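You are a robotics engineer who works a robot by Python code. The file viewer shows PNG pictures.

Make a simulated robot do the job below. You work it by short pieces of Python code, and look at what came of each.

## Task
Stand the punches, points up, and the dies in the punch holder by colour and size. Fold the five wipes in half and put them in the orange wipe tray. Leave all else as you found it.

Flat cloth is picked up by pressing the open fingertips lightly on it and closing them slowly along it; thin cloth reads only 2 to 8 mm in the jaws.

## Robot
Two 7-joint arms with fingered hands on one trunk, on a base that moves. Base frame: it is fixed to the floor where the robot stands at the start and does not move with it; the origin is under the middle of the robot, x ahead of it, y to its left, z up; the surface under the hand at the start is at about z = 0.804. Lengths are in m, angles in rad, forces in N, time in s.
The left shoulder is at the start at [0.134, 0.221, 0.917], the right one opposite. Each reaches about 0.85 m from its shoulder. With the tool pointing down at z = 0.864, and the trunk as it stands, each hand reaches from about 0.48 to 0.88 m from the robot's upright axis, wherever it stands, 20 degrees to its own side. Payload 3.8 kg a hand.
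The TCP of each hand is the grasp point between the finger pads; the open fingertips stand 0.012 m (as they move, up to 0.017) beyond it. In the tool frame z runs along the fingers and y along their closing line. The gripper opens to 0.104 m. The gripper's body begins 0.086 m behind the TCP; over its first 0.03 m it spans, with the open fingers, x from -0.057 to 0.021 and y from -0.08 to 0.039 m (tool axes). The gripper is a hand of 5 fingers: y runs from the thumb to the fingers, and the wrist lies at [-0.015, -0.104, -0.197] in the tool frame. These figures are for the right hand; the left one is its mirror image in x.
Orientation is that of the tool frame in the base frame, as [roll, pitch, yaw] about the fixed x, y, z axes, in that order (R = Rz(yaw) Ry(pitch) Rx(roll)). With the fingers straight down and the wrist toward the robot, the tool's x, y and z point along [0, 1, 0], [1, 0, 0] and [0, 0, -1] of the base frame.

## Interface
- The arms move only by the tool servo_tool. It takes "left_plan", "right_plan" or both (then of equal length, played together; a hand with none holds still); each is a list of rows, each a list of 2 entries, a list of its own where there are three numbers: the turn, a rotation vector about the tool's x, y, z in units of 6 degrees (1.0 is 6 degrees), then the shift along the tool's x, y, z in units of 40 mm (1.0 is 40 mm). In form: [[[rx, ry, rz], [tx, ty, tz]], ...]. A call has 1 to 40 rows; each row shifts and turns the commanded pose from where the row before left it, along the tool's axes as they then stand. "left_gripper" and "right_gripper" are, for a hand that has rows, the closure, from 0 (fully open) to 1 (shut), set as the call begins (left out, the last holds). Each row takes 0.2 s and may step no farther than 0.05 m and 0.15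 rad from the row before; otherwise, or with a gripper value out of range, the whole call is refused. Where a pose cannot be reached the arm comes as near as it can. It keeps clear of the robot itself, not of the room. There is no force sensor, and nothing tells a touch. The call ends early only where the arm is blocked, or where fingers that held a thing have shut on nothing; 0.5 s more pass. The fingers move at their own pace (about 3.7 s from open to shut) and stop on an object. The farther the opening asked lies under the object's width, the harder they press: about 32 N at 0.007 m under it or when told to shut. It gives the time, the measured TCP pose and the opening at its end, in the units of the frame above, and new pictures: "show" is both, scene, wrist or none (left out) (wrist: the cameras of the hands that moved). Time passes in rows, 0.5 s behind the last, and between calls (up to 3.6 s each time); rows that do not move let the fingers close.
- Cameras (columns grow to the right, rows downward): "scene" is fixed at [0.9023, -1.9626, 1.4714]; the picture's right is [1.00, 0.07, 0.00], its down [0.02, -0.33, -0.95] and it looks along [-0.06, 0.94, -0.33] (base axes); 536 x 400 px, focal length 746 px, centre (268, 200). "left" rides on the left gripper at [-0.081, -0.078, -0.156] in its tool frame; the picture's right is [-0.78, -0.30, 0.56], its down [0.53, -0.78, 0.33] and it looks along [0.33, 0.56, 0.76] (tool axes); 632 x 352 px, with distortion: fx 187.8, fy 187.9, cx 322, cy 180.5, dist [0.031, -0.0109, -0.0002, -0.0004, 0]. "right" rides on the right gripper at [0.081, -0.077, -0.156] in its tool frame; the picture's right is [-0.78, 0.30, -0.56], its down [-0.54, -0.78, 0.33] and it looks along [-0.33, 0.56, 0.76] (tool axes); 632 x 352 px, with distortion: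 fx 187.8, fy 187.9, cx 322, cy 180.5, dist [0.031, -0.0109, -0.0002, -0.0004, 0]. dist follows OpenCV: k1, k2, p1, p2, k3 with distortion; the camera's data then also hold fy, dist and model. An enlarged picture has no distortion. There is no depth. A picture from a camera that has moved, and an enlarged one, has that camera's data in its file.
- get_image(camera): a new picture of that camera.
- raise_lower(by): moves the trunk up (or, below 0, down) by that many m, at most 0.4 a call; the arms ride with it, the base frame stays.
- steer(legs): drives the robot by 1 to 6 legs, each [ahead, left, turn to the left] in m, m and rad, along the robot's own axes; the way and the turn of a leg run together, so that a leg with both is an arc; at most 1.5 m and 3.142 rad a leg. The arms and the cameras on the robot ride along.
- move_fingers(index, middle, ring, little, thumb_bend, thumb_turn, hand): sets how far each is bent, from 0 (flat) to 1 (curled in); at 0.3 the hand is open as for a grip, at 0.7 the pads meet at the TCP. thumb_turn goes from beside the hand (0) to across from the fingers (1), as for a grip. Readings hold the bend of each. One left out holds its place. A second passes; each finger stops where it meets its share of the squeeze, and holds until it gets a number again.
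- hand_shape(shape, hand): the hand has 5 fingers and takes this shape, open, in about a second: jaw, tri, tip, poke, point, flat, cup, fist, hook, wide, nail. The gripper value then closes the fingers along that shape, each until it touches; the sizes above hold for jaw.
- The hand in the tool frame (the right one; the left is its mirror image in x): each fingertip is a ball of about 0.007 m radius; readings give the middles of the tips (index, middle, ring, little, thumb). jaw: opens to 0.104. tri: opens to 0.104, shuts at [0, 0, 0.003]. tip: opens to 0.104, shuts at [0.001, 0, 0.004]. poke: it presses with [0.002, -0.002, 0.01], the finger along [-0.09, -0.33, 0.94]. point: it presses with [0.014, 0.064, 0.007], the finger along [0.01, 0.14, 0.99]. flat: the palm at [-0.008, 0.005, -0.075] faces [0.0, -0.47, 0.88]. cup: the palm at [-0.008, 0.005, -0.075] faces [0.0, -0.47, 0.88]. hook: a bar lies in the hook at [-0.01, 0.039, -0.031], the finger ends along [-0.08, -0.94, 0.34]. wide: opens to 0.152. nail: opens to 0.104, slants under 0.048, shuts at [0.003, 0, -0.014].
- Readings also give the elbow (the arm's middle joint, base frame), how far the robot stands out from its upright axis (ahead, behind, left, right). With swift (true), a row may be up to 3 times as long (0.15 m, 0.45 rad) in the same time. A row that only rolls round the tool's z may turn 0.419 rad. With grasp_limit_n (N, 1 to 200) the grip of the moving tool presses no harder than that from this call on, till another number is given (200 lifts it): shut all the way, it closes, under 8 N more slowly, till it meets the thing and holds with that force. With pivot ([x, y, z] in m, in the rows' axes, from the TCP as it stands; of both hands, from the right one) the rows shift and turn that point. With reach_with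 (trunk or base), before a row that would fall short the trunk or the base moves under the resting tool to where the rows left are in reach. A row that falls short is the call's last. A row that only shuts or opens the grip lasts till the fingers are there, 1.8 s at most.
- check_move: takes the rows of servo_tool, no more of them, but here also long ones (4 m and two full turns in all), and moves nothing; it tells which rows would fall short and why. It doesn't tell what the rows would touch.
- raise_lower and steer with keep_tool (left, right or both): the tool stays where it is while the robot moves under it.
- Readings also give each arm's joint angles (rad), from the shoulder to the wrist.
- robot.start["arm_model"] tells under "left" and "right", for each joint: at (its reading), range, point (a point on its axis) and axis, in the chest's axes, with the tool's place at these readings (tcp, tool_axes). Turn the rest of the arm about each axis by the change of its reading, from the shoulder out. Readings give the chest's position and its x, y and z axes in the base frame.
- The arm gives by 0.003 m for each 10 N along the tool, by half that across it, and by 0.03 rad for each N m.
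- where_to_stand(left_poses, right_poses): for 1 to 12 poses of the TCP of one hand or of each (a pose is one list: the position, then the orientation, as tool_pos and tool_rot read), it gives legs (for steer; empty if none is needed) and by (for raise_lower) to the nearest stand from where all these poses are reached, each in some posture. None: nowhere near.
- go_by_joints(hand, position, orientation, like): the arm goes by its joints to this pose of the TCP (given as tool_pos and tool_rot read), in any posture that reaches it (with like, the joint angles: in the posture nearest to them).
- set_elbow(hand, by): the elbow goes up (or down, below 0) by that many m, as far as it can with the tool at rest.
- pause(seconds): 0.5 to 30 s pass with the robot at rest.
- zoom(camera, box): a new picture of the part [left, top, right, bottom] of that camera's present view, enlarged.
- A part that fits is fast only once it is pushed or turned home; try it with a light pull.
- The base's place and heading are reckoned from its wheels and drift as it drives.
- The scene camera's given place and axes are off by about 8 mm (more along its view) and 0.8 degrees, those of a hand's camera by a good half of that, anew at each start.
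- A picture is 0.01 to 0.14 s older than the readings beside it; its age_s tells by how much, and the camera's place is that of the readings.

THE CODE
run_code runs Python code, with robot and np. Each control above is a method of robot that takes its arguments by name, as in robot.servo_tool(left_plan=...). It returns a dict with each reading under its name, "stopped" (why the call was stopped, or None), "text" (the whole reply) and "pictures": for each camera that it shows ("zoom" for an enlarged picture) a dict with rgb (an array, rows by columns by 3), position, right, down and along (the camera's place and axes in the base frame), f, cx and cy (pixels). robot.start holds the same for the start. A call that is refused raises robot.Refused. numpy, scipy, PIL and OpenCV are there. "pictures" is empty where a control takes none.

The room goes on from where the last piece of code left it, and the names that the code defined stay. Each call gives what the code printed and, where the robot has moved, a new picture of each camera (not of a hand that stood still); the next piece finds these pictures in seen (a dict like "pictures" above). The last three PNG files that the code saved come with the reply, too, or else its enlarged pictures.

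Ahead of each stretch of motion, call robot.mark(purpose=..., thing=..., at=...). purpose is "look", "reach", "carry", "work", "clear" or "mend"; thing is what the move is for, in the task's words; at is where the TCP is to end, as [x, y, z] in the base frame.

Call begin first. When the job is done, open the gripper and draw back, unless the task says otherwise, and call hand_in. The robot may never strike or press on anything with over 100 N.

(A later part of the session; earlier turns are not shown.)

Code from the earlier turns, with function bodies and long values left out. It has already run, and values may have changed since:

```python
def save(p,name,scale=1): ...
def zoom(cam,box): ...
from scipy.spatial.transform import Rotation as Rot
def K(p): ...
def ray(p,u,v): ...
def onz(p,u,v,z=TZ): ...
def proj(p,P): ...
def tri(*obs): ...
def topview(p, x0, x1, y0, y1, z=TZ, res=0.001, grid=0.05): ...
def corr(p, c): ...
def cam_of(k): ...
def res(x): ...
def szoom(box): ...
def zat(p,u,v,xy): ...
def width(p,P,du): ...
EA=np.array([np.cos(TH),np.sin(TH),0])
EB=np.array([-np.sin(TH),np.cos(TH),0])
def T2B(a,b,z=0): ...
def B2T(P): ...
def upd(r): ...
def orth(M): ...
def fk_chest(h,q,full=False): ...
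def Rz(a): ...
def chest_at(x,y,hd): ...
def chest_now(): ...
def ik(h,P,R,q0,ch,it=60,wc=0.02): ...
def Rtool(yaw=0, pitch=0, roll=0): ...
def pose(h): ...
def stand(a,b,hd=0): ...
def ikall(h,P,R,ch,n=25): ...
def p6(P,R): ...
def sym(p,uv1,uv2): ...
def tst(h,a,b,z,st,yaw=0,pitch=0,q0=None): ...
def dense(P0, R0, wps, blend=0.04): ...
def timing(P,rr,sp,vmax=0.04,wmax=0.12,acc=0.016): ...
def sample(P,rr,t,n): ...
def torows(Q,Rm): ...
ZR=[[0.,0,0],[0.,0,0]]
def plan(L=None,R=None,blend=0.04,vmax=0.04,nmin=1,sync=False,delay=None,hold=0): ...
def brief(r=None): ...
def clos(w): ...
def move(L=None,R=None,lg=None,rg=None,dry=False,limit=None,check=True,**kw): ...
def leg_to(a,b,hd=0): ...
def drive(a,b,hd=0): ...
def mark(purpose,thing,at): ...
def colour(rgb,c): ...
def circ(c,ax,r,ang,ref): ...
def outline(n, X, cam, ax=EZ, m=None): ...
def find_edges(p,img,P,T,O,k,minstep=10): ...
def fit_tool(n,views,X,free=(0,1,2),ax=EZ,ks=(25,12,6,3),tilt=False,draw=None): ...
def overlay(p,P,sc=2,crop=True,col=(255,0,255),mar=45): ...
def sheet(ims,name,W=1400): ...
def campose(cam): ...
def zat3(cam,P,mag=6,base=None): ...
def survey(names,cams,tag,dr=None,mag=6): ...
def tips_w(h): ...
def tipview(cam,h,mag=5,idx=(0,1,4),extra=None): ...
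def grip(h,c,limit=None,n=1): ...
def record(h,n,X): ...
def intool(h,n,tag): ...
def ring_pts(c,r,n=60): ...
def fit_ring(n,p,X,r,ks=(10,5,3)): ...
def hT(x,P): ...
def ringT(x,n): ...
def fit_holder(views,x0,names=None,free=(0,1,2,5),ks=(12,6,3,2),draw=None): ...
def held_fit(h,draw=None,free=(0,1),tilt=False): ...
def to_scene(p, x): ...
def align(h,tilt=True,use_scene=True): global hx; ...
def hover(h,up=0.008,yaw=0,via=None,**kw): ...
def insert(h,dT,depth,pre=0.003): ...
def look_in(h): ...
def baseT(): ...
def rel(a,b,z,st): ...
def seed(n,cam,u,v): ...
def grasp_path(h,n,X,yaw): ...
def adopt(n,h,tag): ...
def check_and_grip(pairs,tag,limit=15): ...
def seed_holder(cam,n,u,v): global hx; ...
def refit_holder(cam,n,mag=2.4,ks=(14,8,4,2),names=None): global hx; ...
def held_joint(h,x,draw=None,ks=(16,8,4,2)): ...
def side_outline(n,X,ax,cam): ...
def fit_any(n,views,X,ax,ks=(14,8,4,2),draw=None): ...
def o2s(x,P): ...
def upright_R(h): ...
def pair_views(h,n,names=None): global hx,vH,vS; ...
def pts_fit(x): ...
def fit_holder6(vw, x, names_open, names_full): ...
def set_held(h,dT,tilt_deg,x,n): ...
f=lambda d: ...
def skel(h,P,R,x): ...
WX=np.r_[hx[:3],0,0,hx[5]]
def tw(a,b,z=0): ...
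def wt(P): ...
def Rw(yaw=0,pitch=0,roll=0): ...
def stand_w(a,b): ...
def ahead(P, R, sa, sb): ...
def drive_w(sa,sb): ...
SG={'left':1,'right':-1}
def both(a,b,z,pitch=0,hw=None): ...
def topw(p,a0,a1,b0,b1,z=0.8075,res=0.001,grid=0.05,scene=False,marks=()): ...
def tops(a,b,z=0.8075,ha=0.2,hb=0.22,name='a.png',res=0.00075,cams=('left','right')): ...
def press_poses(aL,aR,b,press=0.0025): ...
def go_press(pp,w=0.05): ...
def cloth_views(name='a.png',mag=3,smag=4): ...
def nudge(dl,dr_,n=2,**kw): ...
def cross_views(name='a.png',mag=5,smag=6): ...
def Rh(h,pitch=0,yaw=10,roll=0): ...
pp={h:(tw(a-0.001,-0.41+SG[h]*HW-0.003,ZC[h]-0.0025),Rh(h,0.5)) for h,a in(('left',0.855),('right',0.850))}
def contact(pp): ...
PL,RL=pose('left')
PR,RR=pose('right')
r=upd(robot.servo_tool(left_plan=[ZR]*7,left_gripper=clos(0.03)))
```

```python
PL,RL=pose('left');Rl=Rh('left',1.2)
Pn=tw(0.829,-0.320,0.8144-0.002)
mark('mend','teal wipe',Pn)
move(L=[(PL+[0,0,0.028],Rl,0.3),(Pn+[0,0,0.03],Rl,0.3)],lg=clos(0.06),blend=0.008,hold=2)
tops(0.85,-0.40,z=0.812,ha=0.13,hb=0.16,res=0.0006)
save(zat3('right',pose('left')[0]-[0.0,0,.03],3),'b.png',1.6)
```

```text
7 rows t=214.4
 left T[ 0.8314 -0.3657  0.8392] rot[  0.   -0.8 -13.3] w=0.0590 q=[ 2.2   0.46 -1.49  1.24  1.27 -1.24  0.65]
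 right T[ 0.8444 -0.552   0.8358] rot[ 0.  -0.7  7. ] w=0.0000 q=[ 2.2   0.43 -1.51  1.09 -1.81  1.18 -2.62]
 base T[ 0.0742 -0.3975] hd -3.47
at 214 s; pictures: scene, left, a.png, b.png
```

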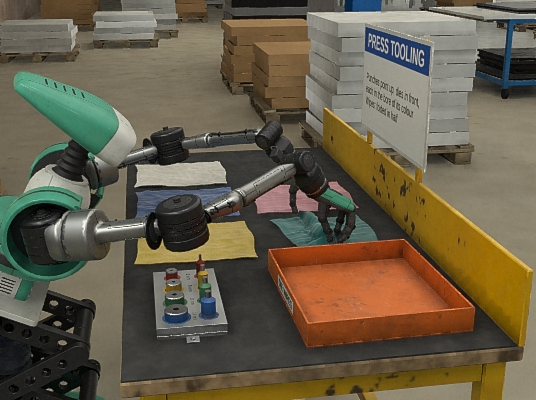

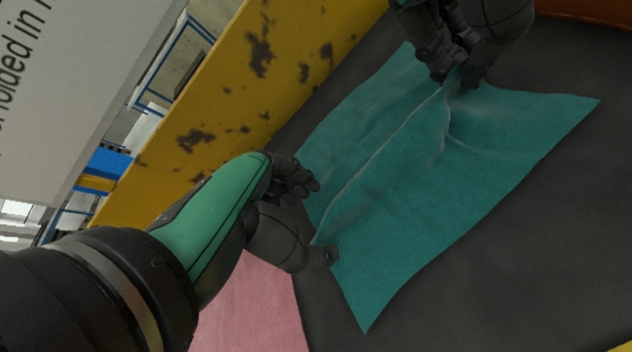

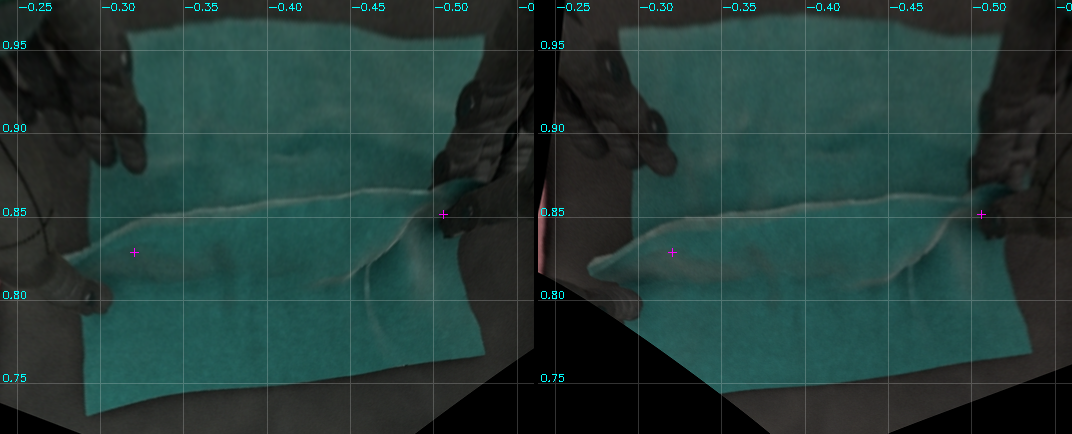

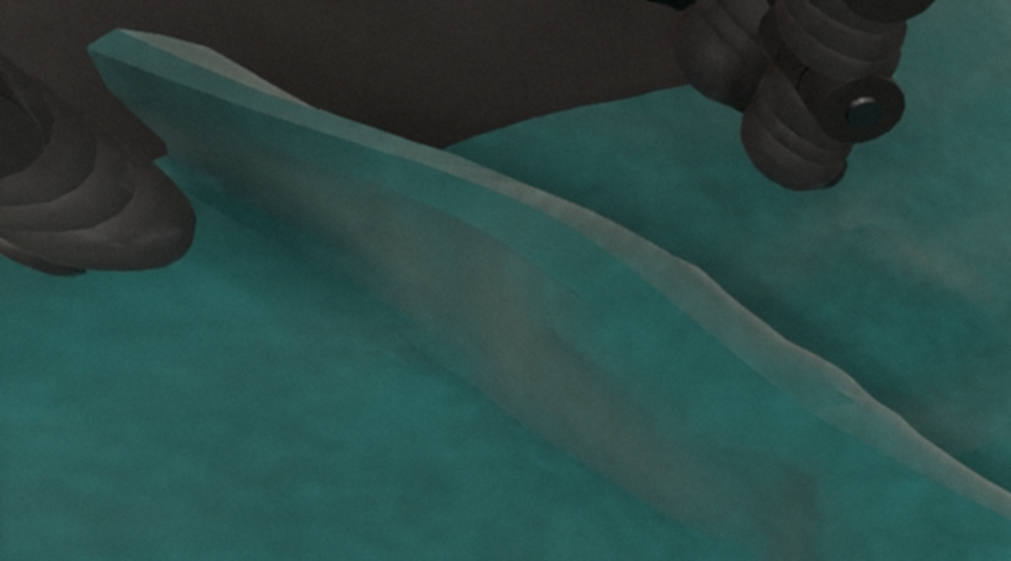

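```python
Pn=tw(0.829,-0.320,0.8144-0.001)
move(L=[(Pn,Rl,0.25)],nmin=4)
grip('left',1.0)
cross_views('b.png',2.5,4)
```

```text
4 rows t=215.5
 left T[ 0.8324 -0.3638  0.8144] rot[  0.4  -1.2 -12.7] w=0.0594 q=[ 2.17  0.48 -1.53  1.27  1.24 -1.19  0.7 ]
 right T[ 0.8442 -0.552   0.8357] rot[ 0.  -0.7  7. ] w=0.0000 q=[ 2.2   0.42 -1.51  1.09 -1.81  1.18 -2.62]
 base T[ 0.0742 -0.3975] hd -3.47
t=218.6
 left T[ 0.8323 -0.3645  0.8161] rot[  0.4  -1.5 -12.7] w=0.0000 q=[ 2.17  0.48 -1.52  1.27  1.24 -1.19  0.7 ]
 right T[ 0.8438 -0.5521  0.8361] rot[ 0.  -0.7  7. ] w=0.0000 q=[ 2.2   0.42 -1.51  1.09 -1.81  1.18 -2.62]
 base T[ 0.0742 -0.3975] hd -3.47
[[-0.0064, -0.002, 0.0032], [0.0103, -0.0044, 0.0019], [0.0276, -0.0005, -0.0004], [0.0422, 0.001, -0.0117], [-0.0007, -0.0162, 0.0021]] [0.71, 0.73, 0.72, 0.72, 0.62, 1.0]
at 219 s; pictures: scene, left, b.png
```

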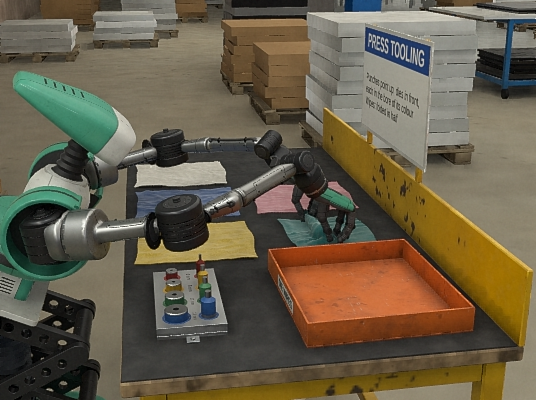

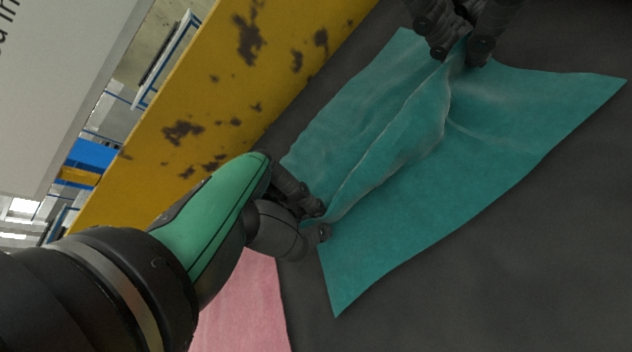

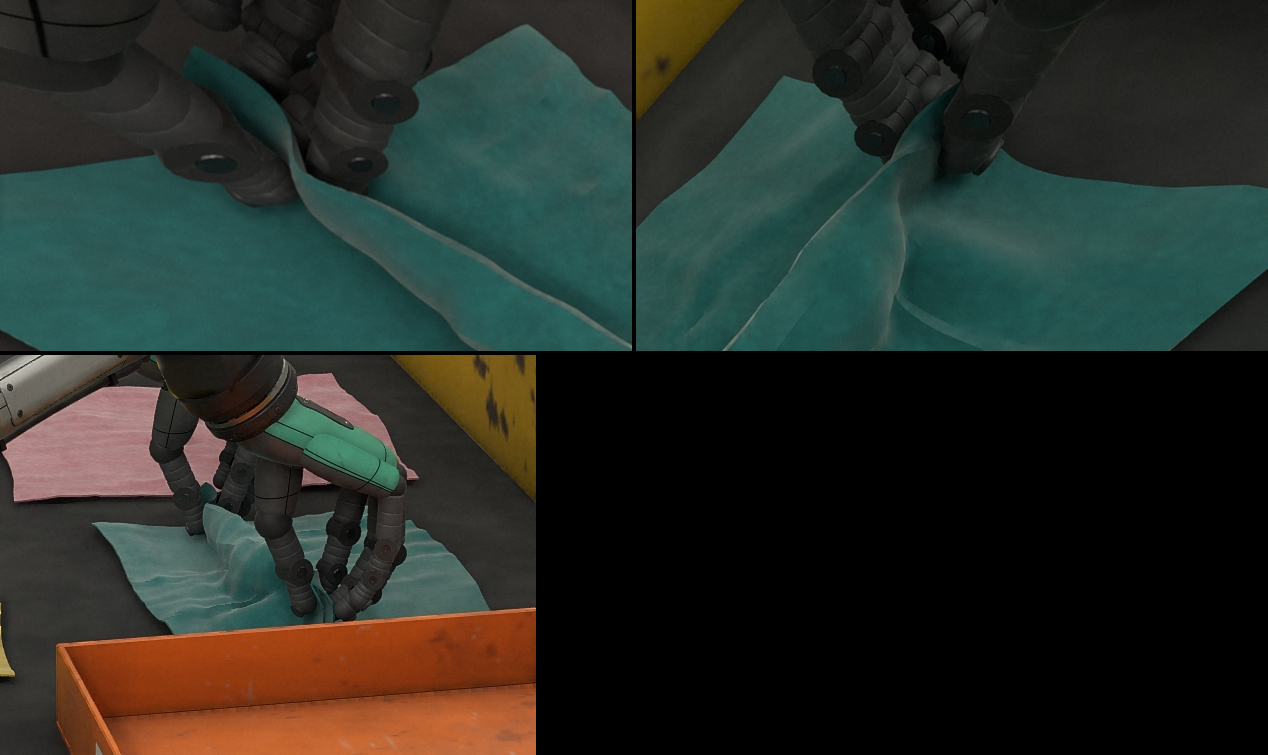

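```python
PL,RL=pose('left');PR,RR=pose('right');hw=np.linalg.norm((PL-PR)[:2])/2;print(hw)
mark('work','teal wipe',tw(0.79,-0.506,1.015))
w1=both(0.838,-0.412,0.90,0,hw);w2=both(0.79,-0.412,1.015,0,hw)
off={'left':np.array([0,0,-0.0025]),'right':np.array([0,0,0.0025])}
move(L=[(w1['left'][0]+off['left'],w1['left'][1],0.5),(w2['left'][0]+off['left'],w2['left'][1],0.6)],R=[(w1['right'][0]+off['right'],w1['right'][1],0.5),(w2['right'][0]+off['right'],w2['right'][1],0.6)],sync=True)
def hang_view(name='b.png',mag=3.5,dz=0.06):
    c=(pose('left')[0]+pose('right')[0])/2-[0,0,dz];q=zat3('scene',o2s(WX,c)[0],mag);save(q,name,2);return q
qs=hang_view()
```

```text
0.09394572901414946
11 rows t=221.5
 left T[ 0.794  -0.3597  1.0098] rot[ -0.1   0.3 -13.1] w=0.0000 q=[ 2.47  0.35 -1.39  1.01  1.44 -1.52  0.52]
 right T[ 0.783  -0.5482  1.0173] rot[-0.1 -0.1  7. ] w=0.0000 q=[ 2.48  0.37 -1.39  1.   -1.68  1.51 -2.68]
 base T[ 0.0743 -0.3975] hd -3.47
at 222 s; pictures: scene, right, left, b.png
```

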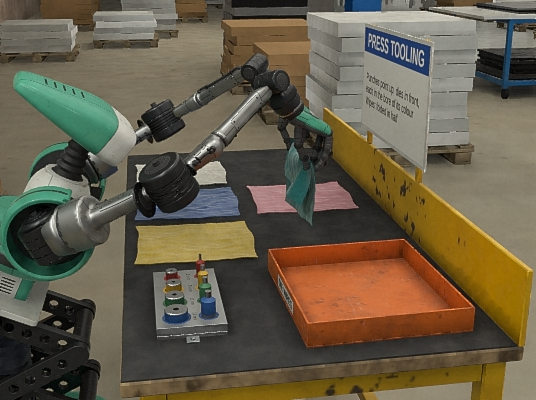

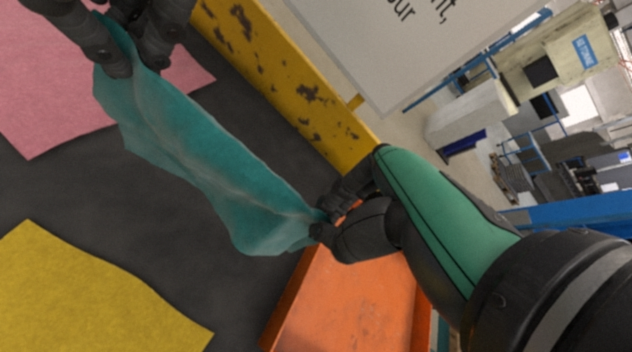

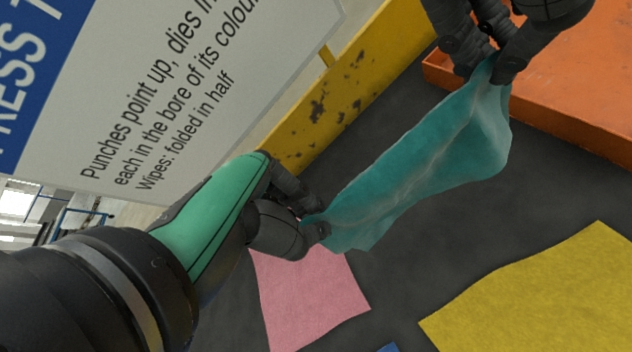

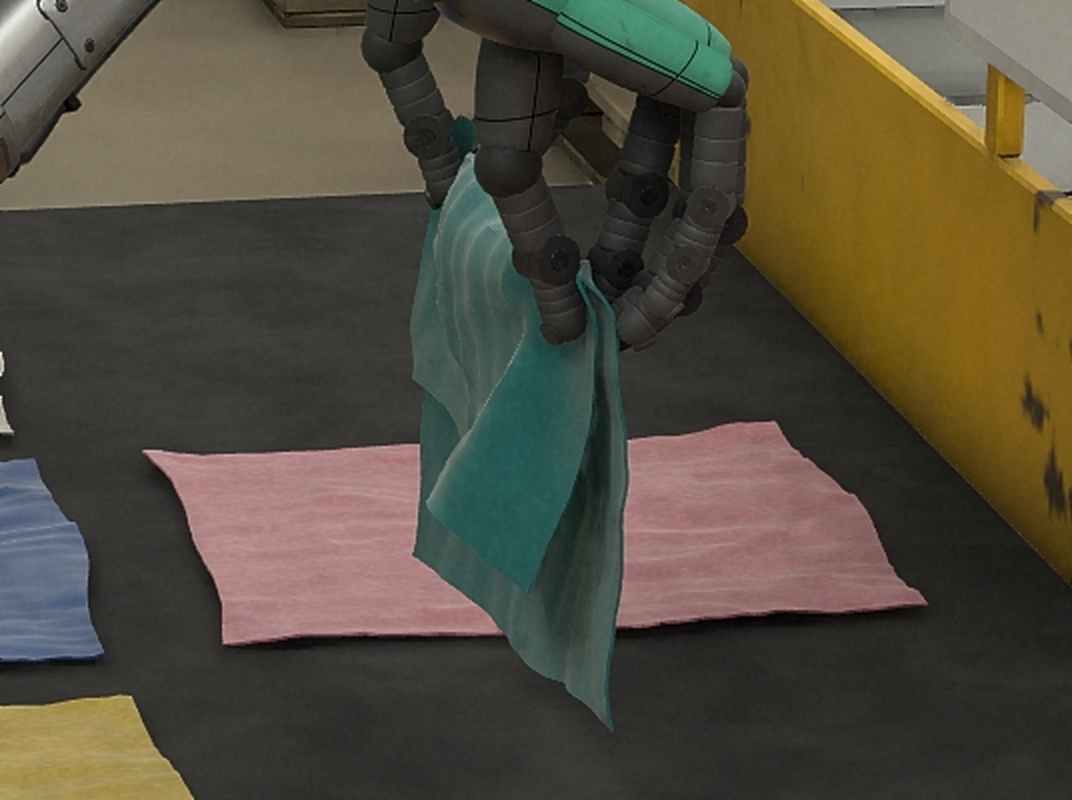

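```python
mark('carry','teal wipe',tw(0.88,-0.87,0.83))
drive_w(0.08,-0.777)
print([wt(pose(h)[0]) for h in SG])
tops(0.82,-0.78,z=0.8545,ha=0.24,hb=0.26,res=0.0009)
qs=hang_view()
```

```text
t=225.4
 left T[ 0.7761 -0.7503  1.0096] rot[ -0.1   0.3 -12.7] w=0.0000 q=[ 2.47  0.35 -1.39  1.01  1.44 -1.52  0.51]
 right T[ 0.7656 -0.9385  1.0173] rot[-0.2 -0.1  7.3] w=0.0000 q=[ 2.48  0.37 -1.39  1.   -1.68  1.51 -2.68]
 base T[ 0.0579 -0.793 ] hd -3.70
[array([ 0.794 , -0.708 ,  1.0096]), array([ 0.7937, -0.8964,  1.0173])]
at 226 s; pictures: scene, right, left, a.png, b.png
```

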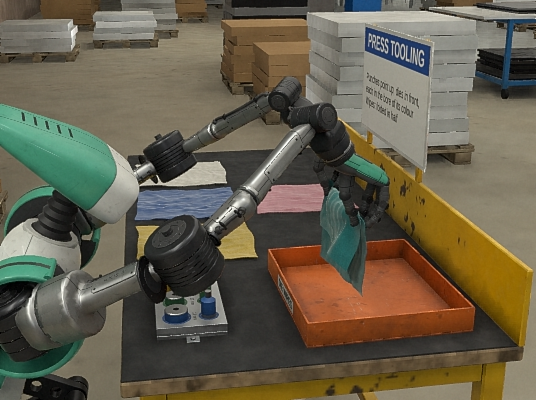

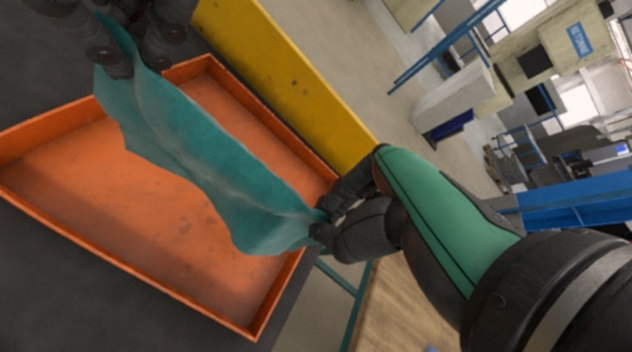

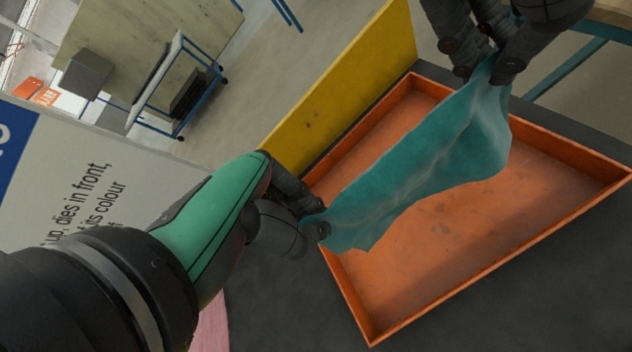

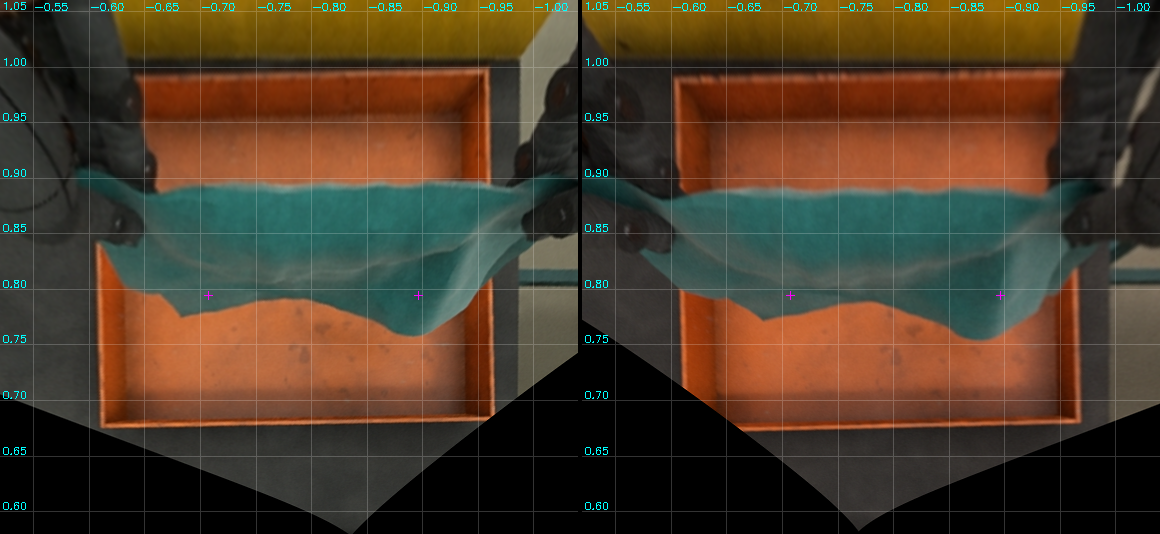

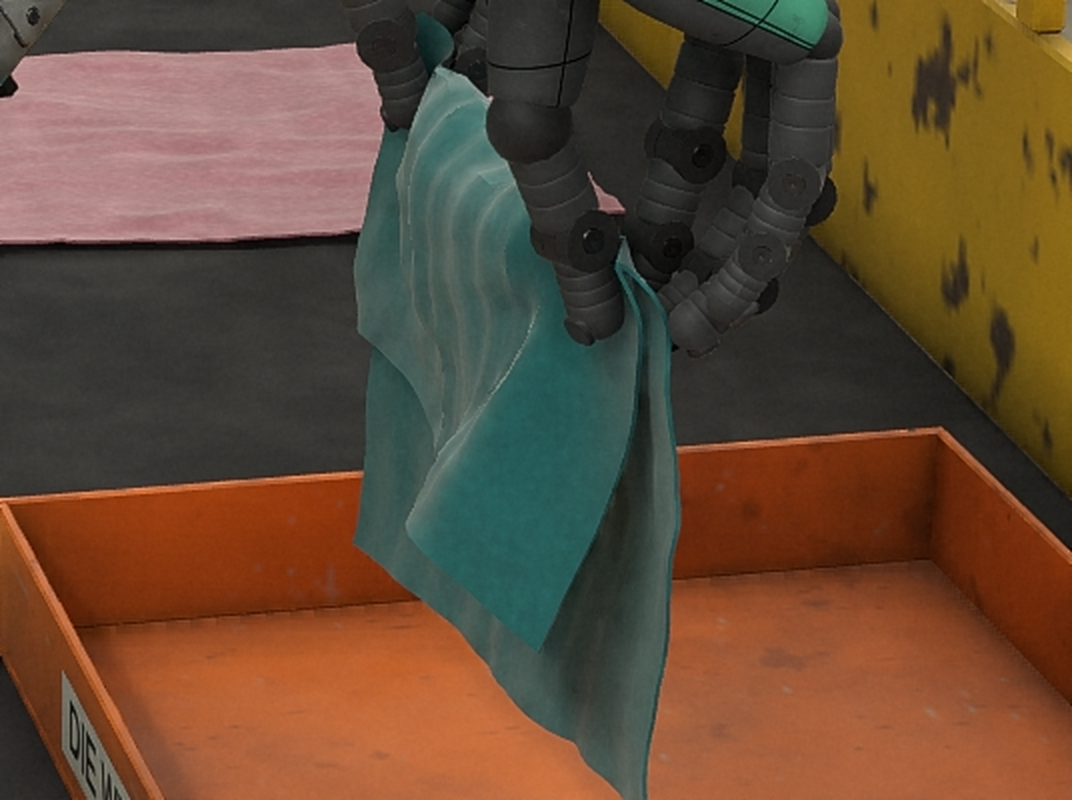

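```python
Z0={'left':0.810,'right':0.8145}
def lay_wp(pa,h,b,hw,pitch=0,dz=0,skew=0,sp=0.5):
    return {k:(tw(pa+0.008-SG[k]*hw*0.017+SG[k]*skew,b+SG[k]*hw,Z0[k]+h+SG[k]*dz),Rh(k,pitch),sp) for k in SG}
def go2(wps,**kw): return move(L=[w['left'] for w in wps],R=[w['right'] for w in wps],sync=True,**kw)
hw=0.0955;bt=-0.786
mark('carry','teal wipe',tw(0.89,bt-hw,0.83))
go2([lay_wp(0.795,0.137,bt,hw,sp=0.6),lay_wp(0.822,0.114,bt,hw,sp=0.35),lay_wp(0.815,0.08,bt,hw,sp=0.35)],blend=0.012)
tops(0.82,-0.786,z=0.81,ha=0.16,hb=0.19,res=0.00065)
qs=hang_view()
```

```text
9 rows t=229.1
 left T[ 0.8044 -0.7347  0.8903] rot[ -0.1   0.1 -13.1] w=0.0000 q=[ 2.27  0.49 -1.45  1.21  1.35 -1.32  0.58]
 right T[ 0.7967 -0.9265  0.8949] rot[-0.2 -0.1  7.1] w=0.0000 q=[ 2.29  0.43 -1.47  1.16 -1.78  1.31 -2.57]
 base T[ 0.0579 -0.7935] hd -3.75
at 229 s; pictures: scene, right, left, a.png, b.png
```

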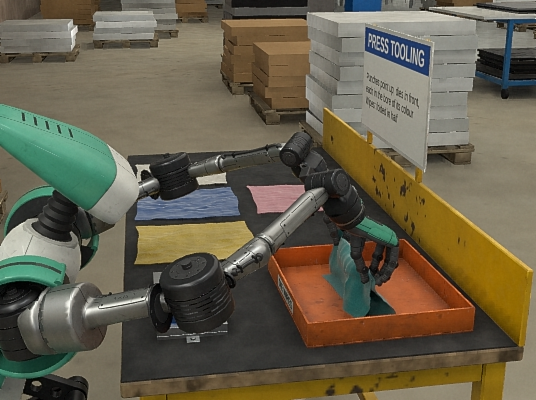

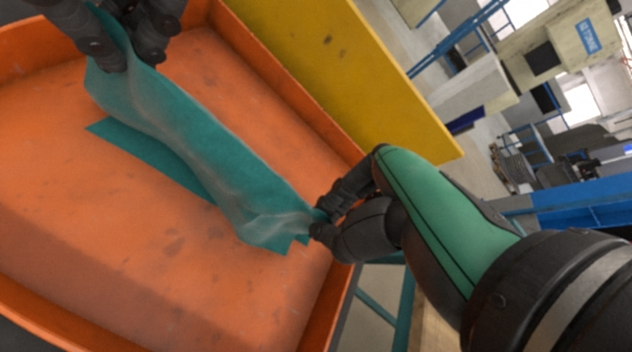

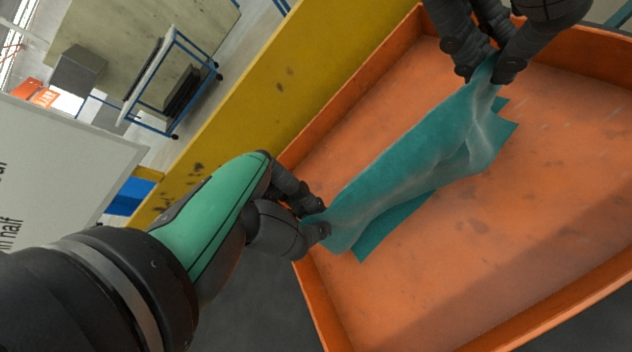

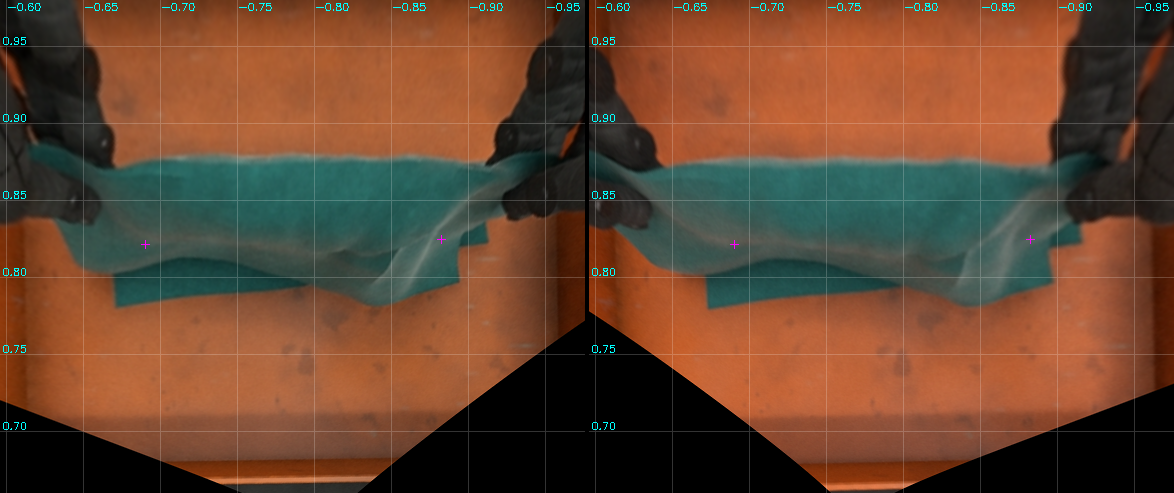

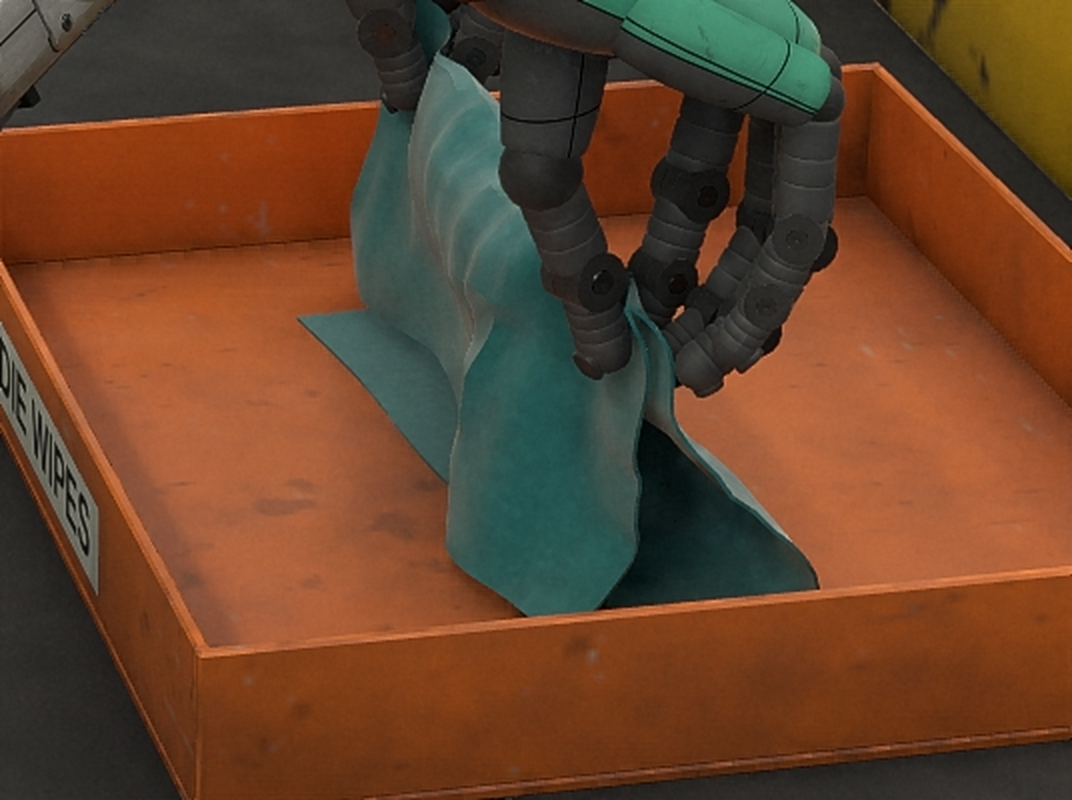

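```python
def wp1(k,pa,h,b,pitch=0,yaw=10,sp=0.35): return (tw(pa+0.008,b,Z0[k]+h),Rh(k,pitch,yaw),sp)
move(L=[wp1('left',0.797,0.060,-0.692,0,8),wp1('left',0.846,0.018,-0.690,3,3)],R=[wp1('right',0.838,0.066,-0.879,2,10),wp1('right',0.902,0.02,-0.872,8,11)],sync=True,blend=0.008)
tops(0.85,-0.786,z=0.812,ha=0.15,hb=0.19,res=0.00065)
qs=hang_view(dz=0.0)
```

```text
9 rows t=231.6
 left T[ 0.8365 -0.736   0.8282] rot[ 0.1 -3.2 -6.3] w=0.0000 q=[ 2.2   0.47 -1.54  1.2   1.21 -1.2   0.76]
 right T[ 0.883  -0.9199  0.8346] rot[-0.9 -7.8  7.6] w=0.0000 q=[ 2.17  0.24 -1.5   0.81 -1.88  1.03 -2.69]
 base T[ 0.0579 -0.7935] hd -3.75
at 232 s; pictures: scene, right, left, a.png, b.png
```

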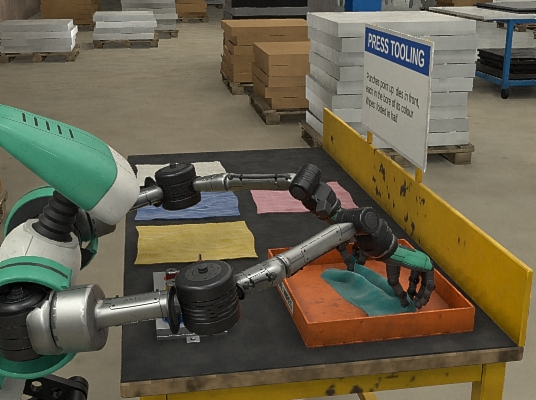

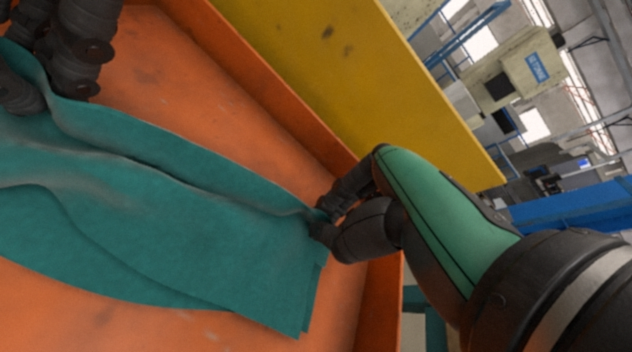

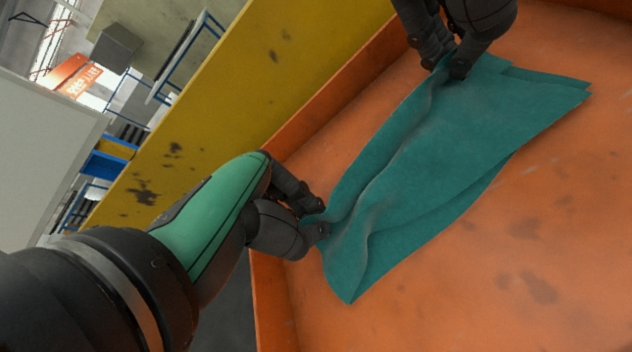

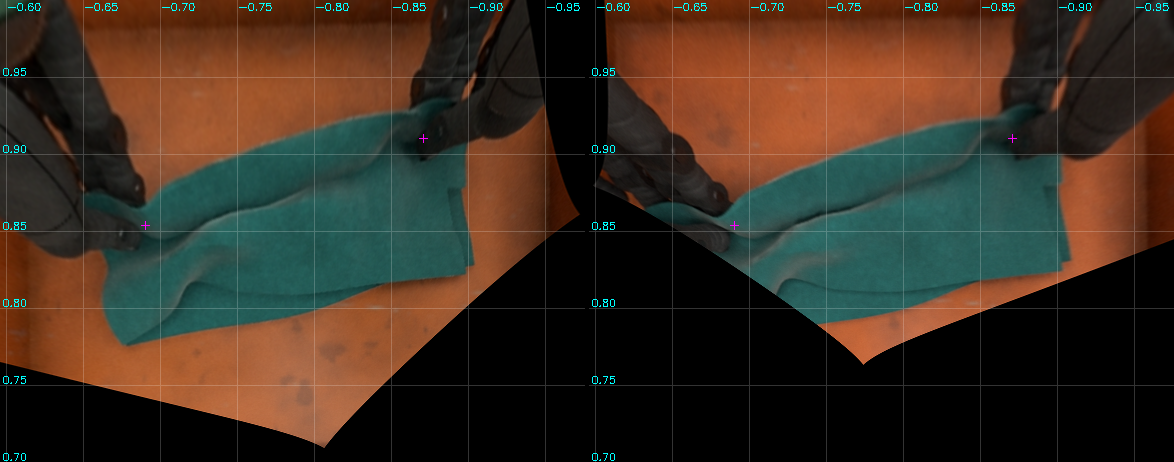

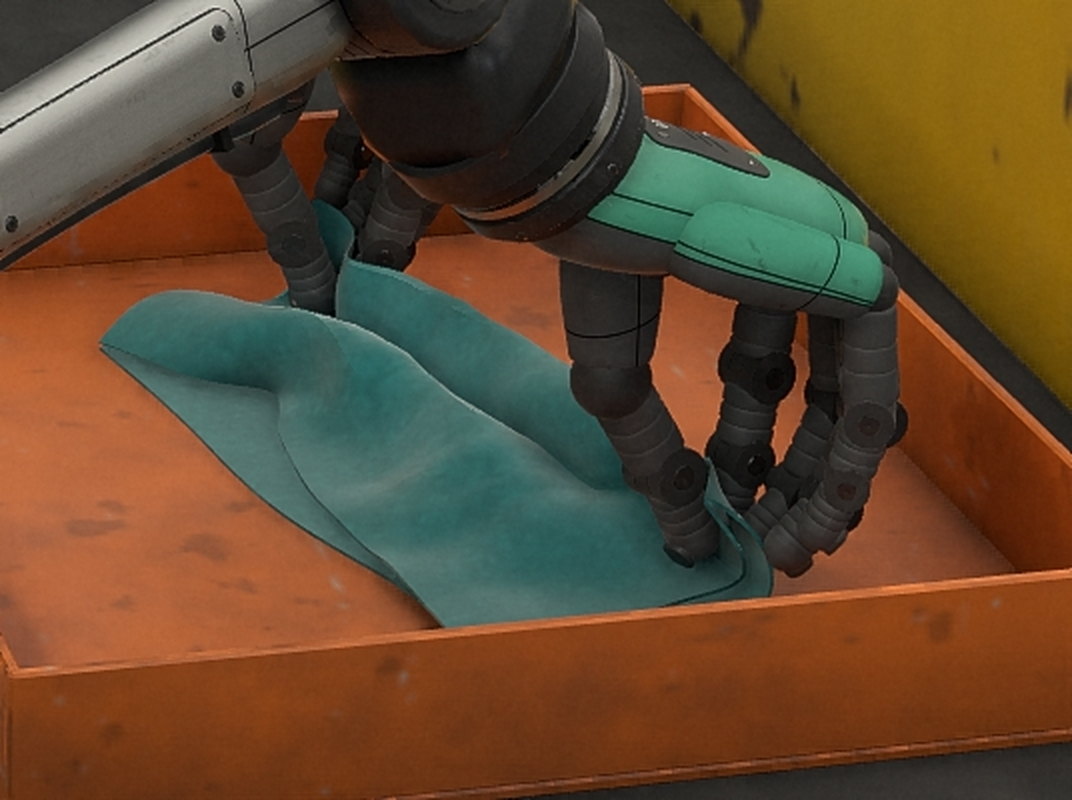

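```python
mark('clear','teal wipe',pose('right')[0]+[0,0,0.1])
r=upd(robot.servo_tool(left_plan=[ZR],right_plan=[ZR],left_gripper=clos(0.04),right_gripper=clos(0.04)));brief(r)
tops(0.85,-0.786,z=0.812,ha=0.15,hb=0.19,res=0.00065)
qs=hang_view(dz=0.0)
```

```text
t=232.9
 left T[ 0.8365 -0.7359  0.8282] rot[ 0.1 -3.2 -6.3] w=0.0389 q=[ 2.2   0.47 -1.54  1.2   1.21 -1.2   0.76]
 right T[ 0.883  -0.9203  0.8346] rot[-1.  -7.7  7.4] w=0.0400 q=[ 2.17  0.24 -1.5   0.82 -1.88  1.03 -2.69]
 base T[ 0.0579 -0.7935] hd -3.75
at 233 s; pictures: scene, right, left, a.png, b.png
```

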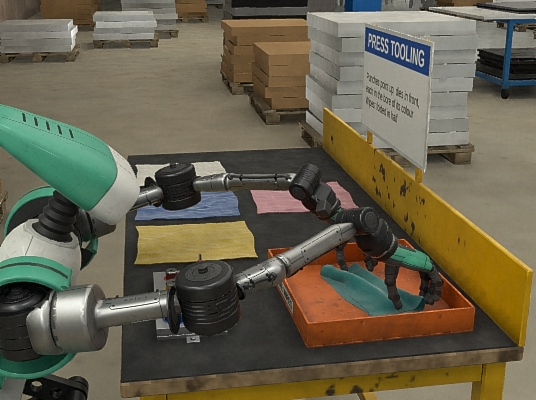

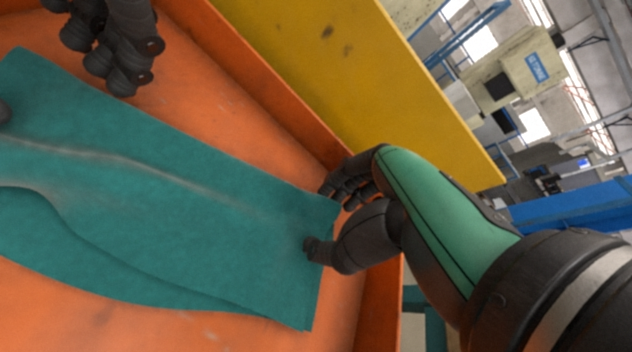

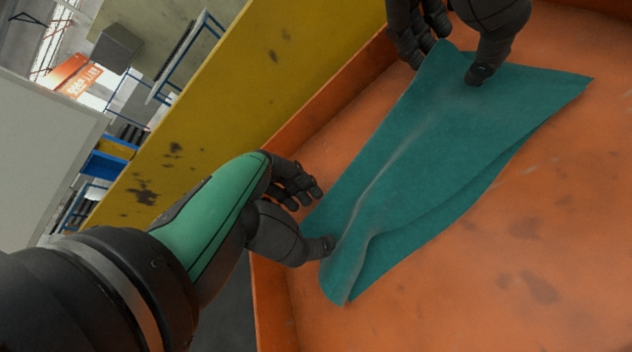

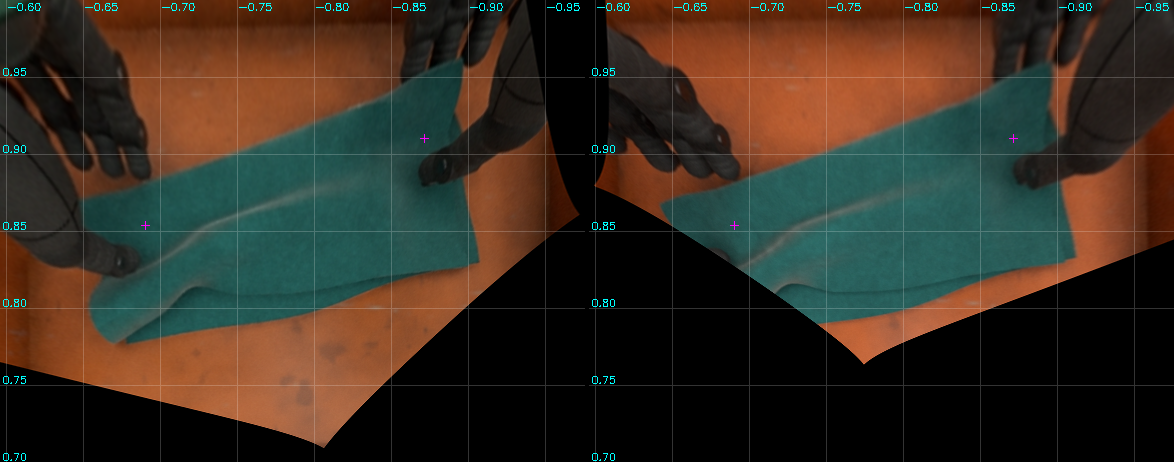

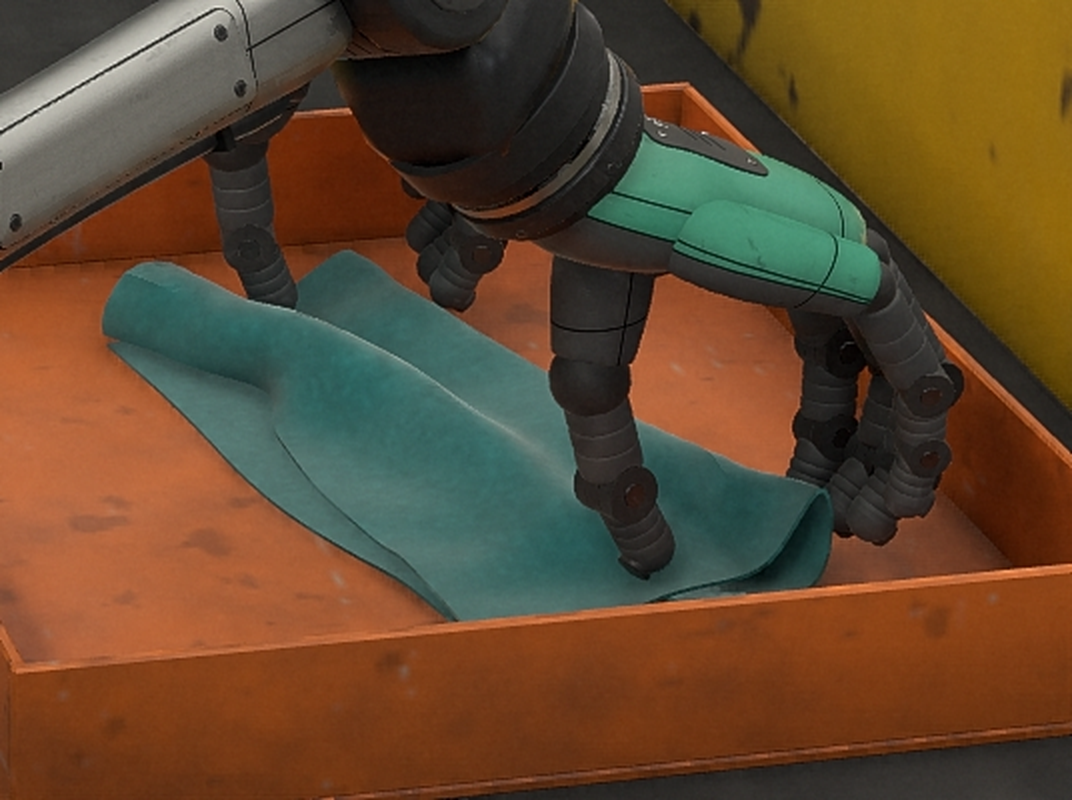

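```python
PL,RL=pose('left');PR,RR=pose('right');ea=Rz(WX[5])@EA
move(L=[(PL+ea*0.01-[0,0,0.004],RL,0.25),(PL+ea*0.042-[0,0,0.004],RL,0.3),(PL+ea*0.045+[0,0,0.04],RL,0.5),(tw(0.80,-0.68,0.93),Rh('left'),0.8)],
     R=[(PR+ea*0.006+[0,0,0.002],RR,0.2),(PR+ea*0.006+[0,0,0.04],RR,0.35),(tw(0.80,-0.875,0.935),Rh('right'),0.8)],blend=0.008,sync=True)
tops(0.85,-0.786,z=0.812,ha=0.17,hb=0.19,res=0.00065)
def tray_view(name='b.png',mag=3.5): q=zat3('scene',T2B(0.84,-0.785,0.83),mag);save(q,name,2);return q
qs=tray_view()
```

```text
11 rows t=235.5
 left T[ 0.7838 -0.723   0.9301] rot[  0.3   0.  -13. ] w=0.0392 q=[ 2.32  0.53 -1.4   1.26  1.36 -1.41  0.58]
 right T[ 0.773  -0.9187  0.9349] rot[ 0.1 -0.1  7.4] w=0.0400 q=[ 2.35  0.44 -1.43  1.21 -1.75  1.4  -2.54]
 base T[ 0.0579 -0.7935] hd -3.75
at 235 s; pictures: scene, right, left, a.png, b.png
```

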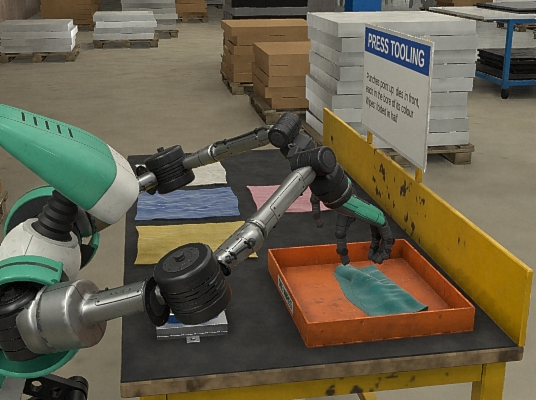

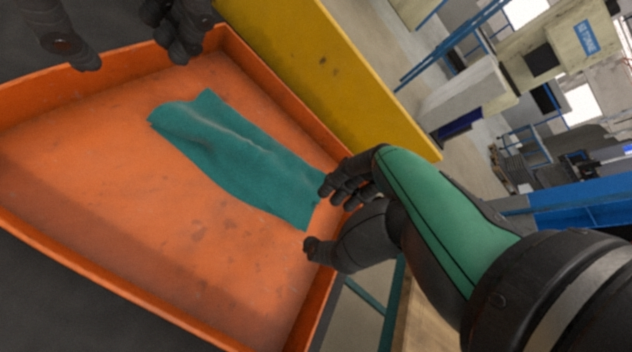

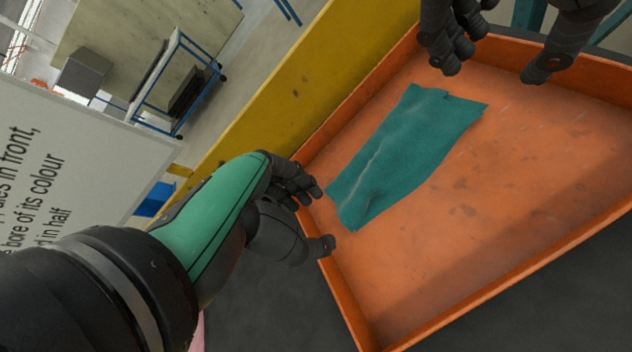

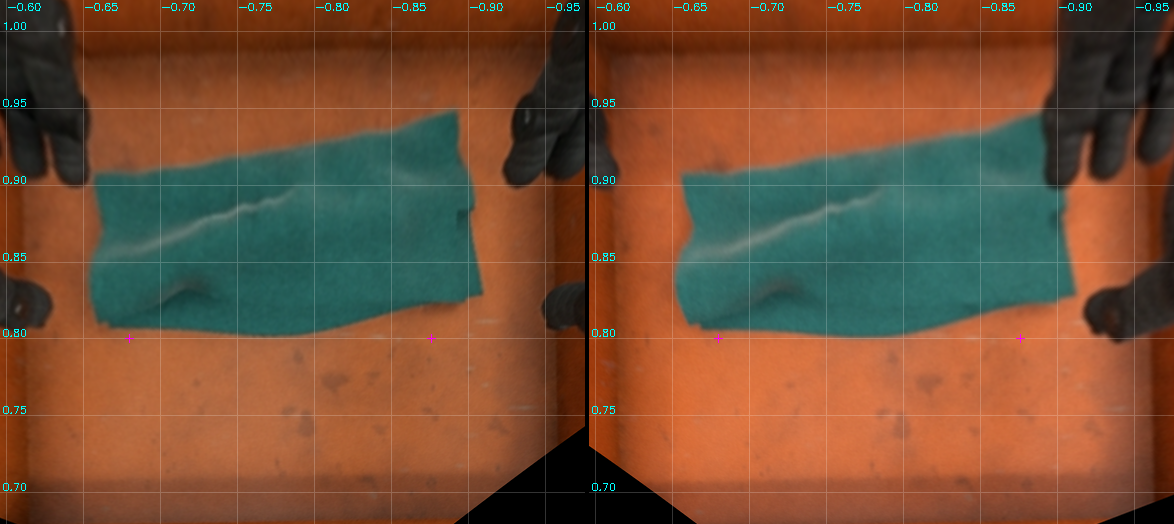

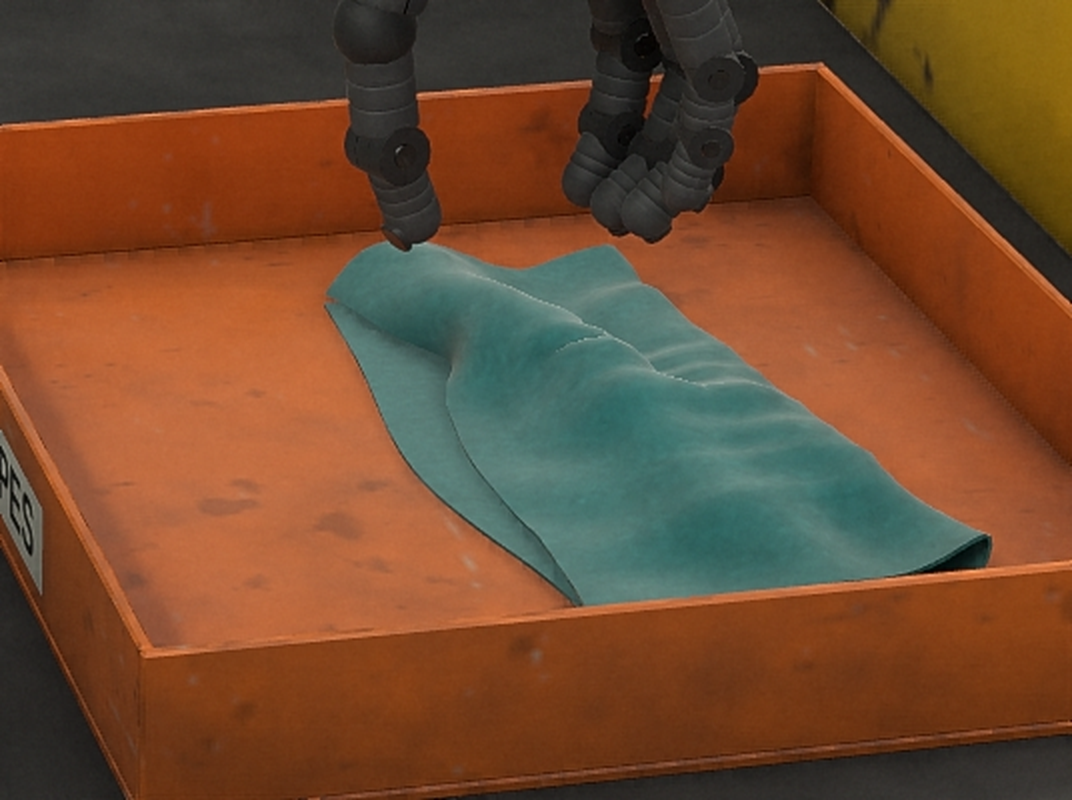

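```python
HW=0.102
def Rh(h,pitch=0,yaw=5,roll=0):
    s=SG[h]
    return Rot.from_rotvec(-np.radians(pitch)*(Rz(WX[5])@EB)).as_matrix()@Rw(-s*yaw,0,-s*roll)
def to_wipe(name,a,b,sa,z=0.935,w=0.075,first=None):
    hv=both(a,b,z);hv={h:ahead(*hv[h],sa,b) for h in SG}
    mark('reach',name,tw(a,b-HW,0.817))
    ok=move(L=(first or {}).get('left',[])+[hv['left']],R=(first or {}).get('right',[])+[hv['right']],lg=clos(w),rg=clos(w),sync=True,blend=0.015)
    if ok: drive_w(sa,b)
    return ok
if to_wipe('yellow wipe',0.53,-0.41,-0.015):
    print([wt(pose(h)[0]) for h in SG]);tops(0.53,-0.41,z=0.8065,ha=0.2,hb=0.27,res=0.0008)
```

```text
7 rows t=237.3
 left T[ 0.608  -0.7273  0.935 ] rot[-0.2  0.1 -8.8] w=0.0770 q=[ 2.44  0.81 -1.36  1.99  1.47 -1.62  1.08]
 right T[ 0.5944 -0.9303  0.9345] rot[-0.1 -0.1  1.2] w=0.0763 q=[ 2.47  0.81 -1.38  1.99 -1.67  1.62 -2.05]
 base T[ 0.0579 -0.7935] hd -3.70
t=240.3
 left T[ 0.5324 -0.3364  0.9356] rot[-0.2  0.1 -8.4] w=0.0770 q=[ 2.44  0.81 -1.36  1.98  1.47 -1.62  1.08]
 right T[ 0.5204 -0.5393  0.9345] rot[-0.1 -0.   1.8] w=0.0763 q=[ 2.47  0.81 -1.39  1.99 -1.67  1.62 -2.05]
 base T[-0.0181 -0.4089] hd -2.95
[array([ 0.5284, -0.3078,  0.9356]), array([ 0.5273, -0.5111,  0.9345])]
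at 240 s; pictures: scene, right, left, a.png
```

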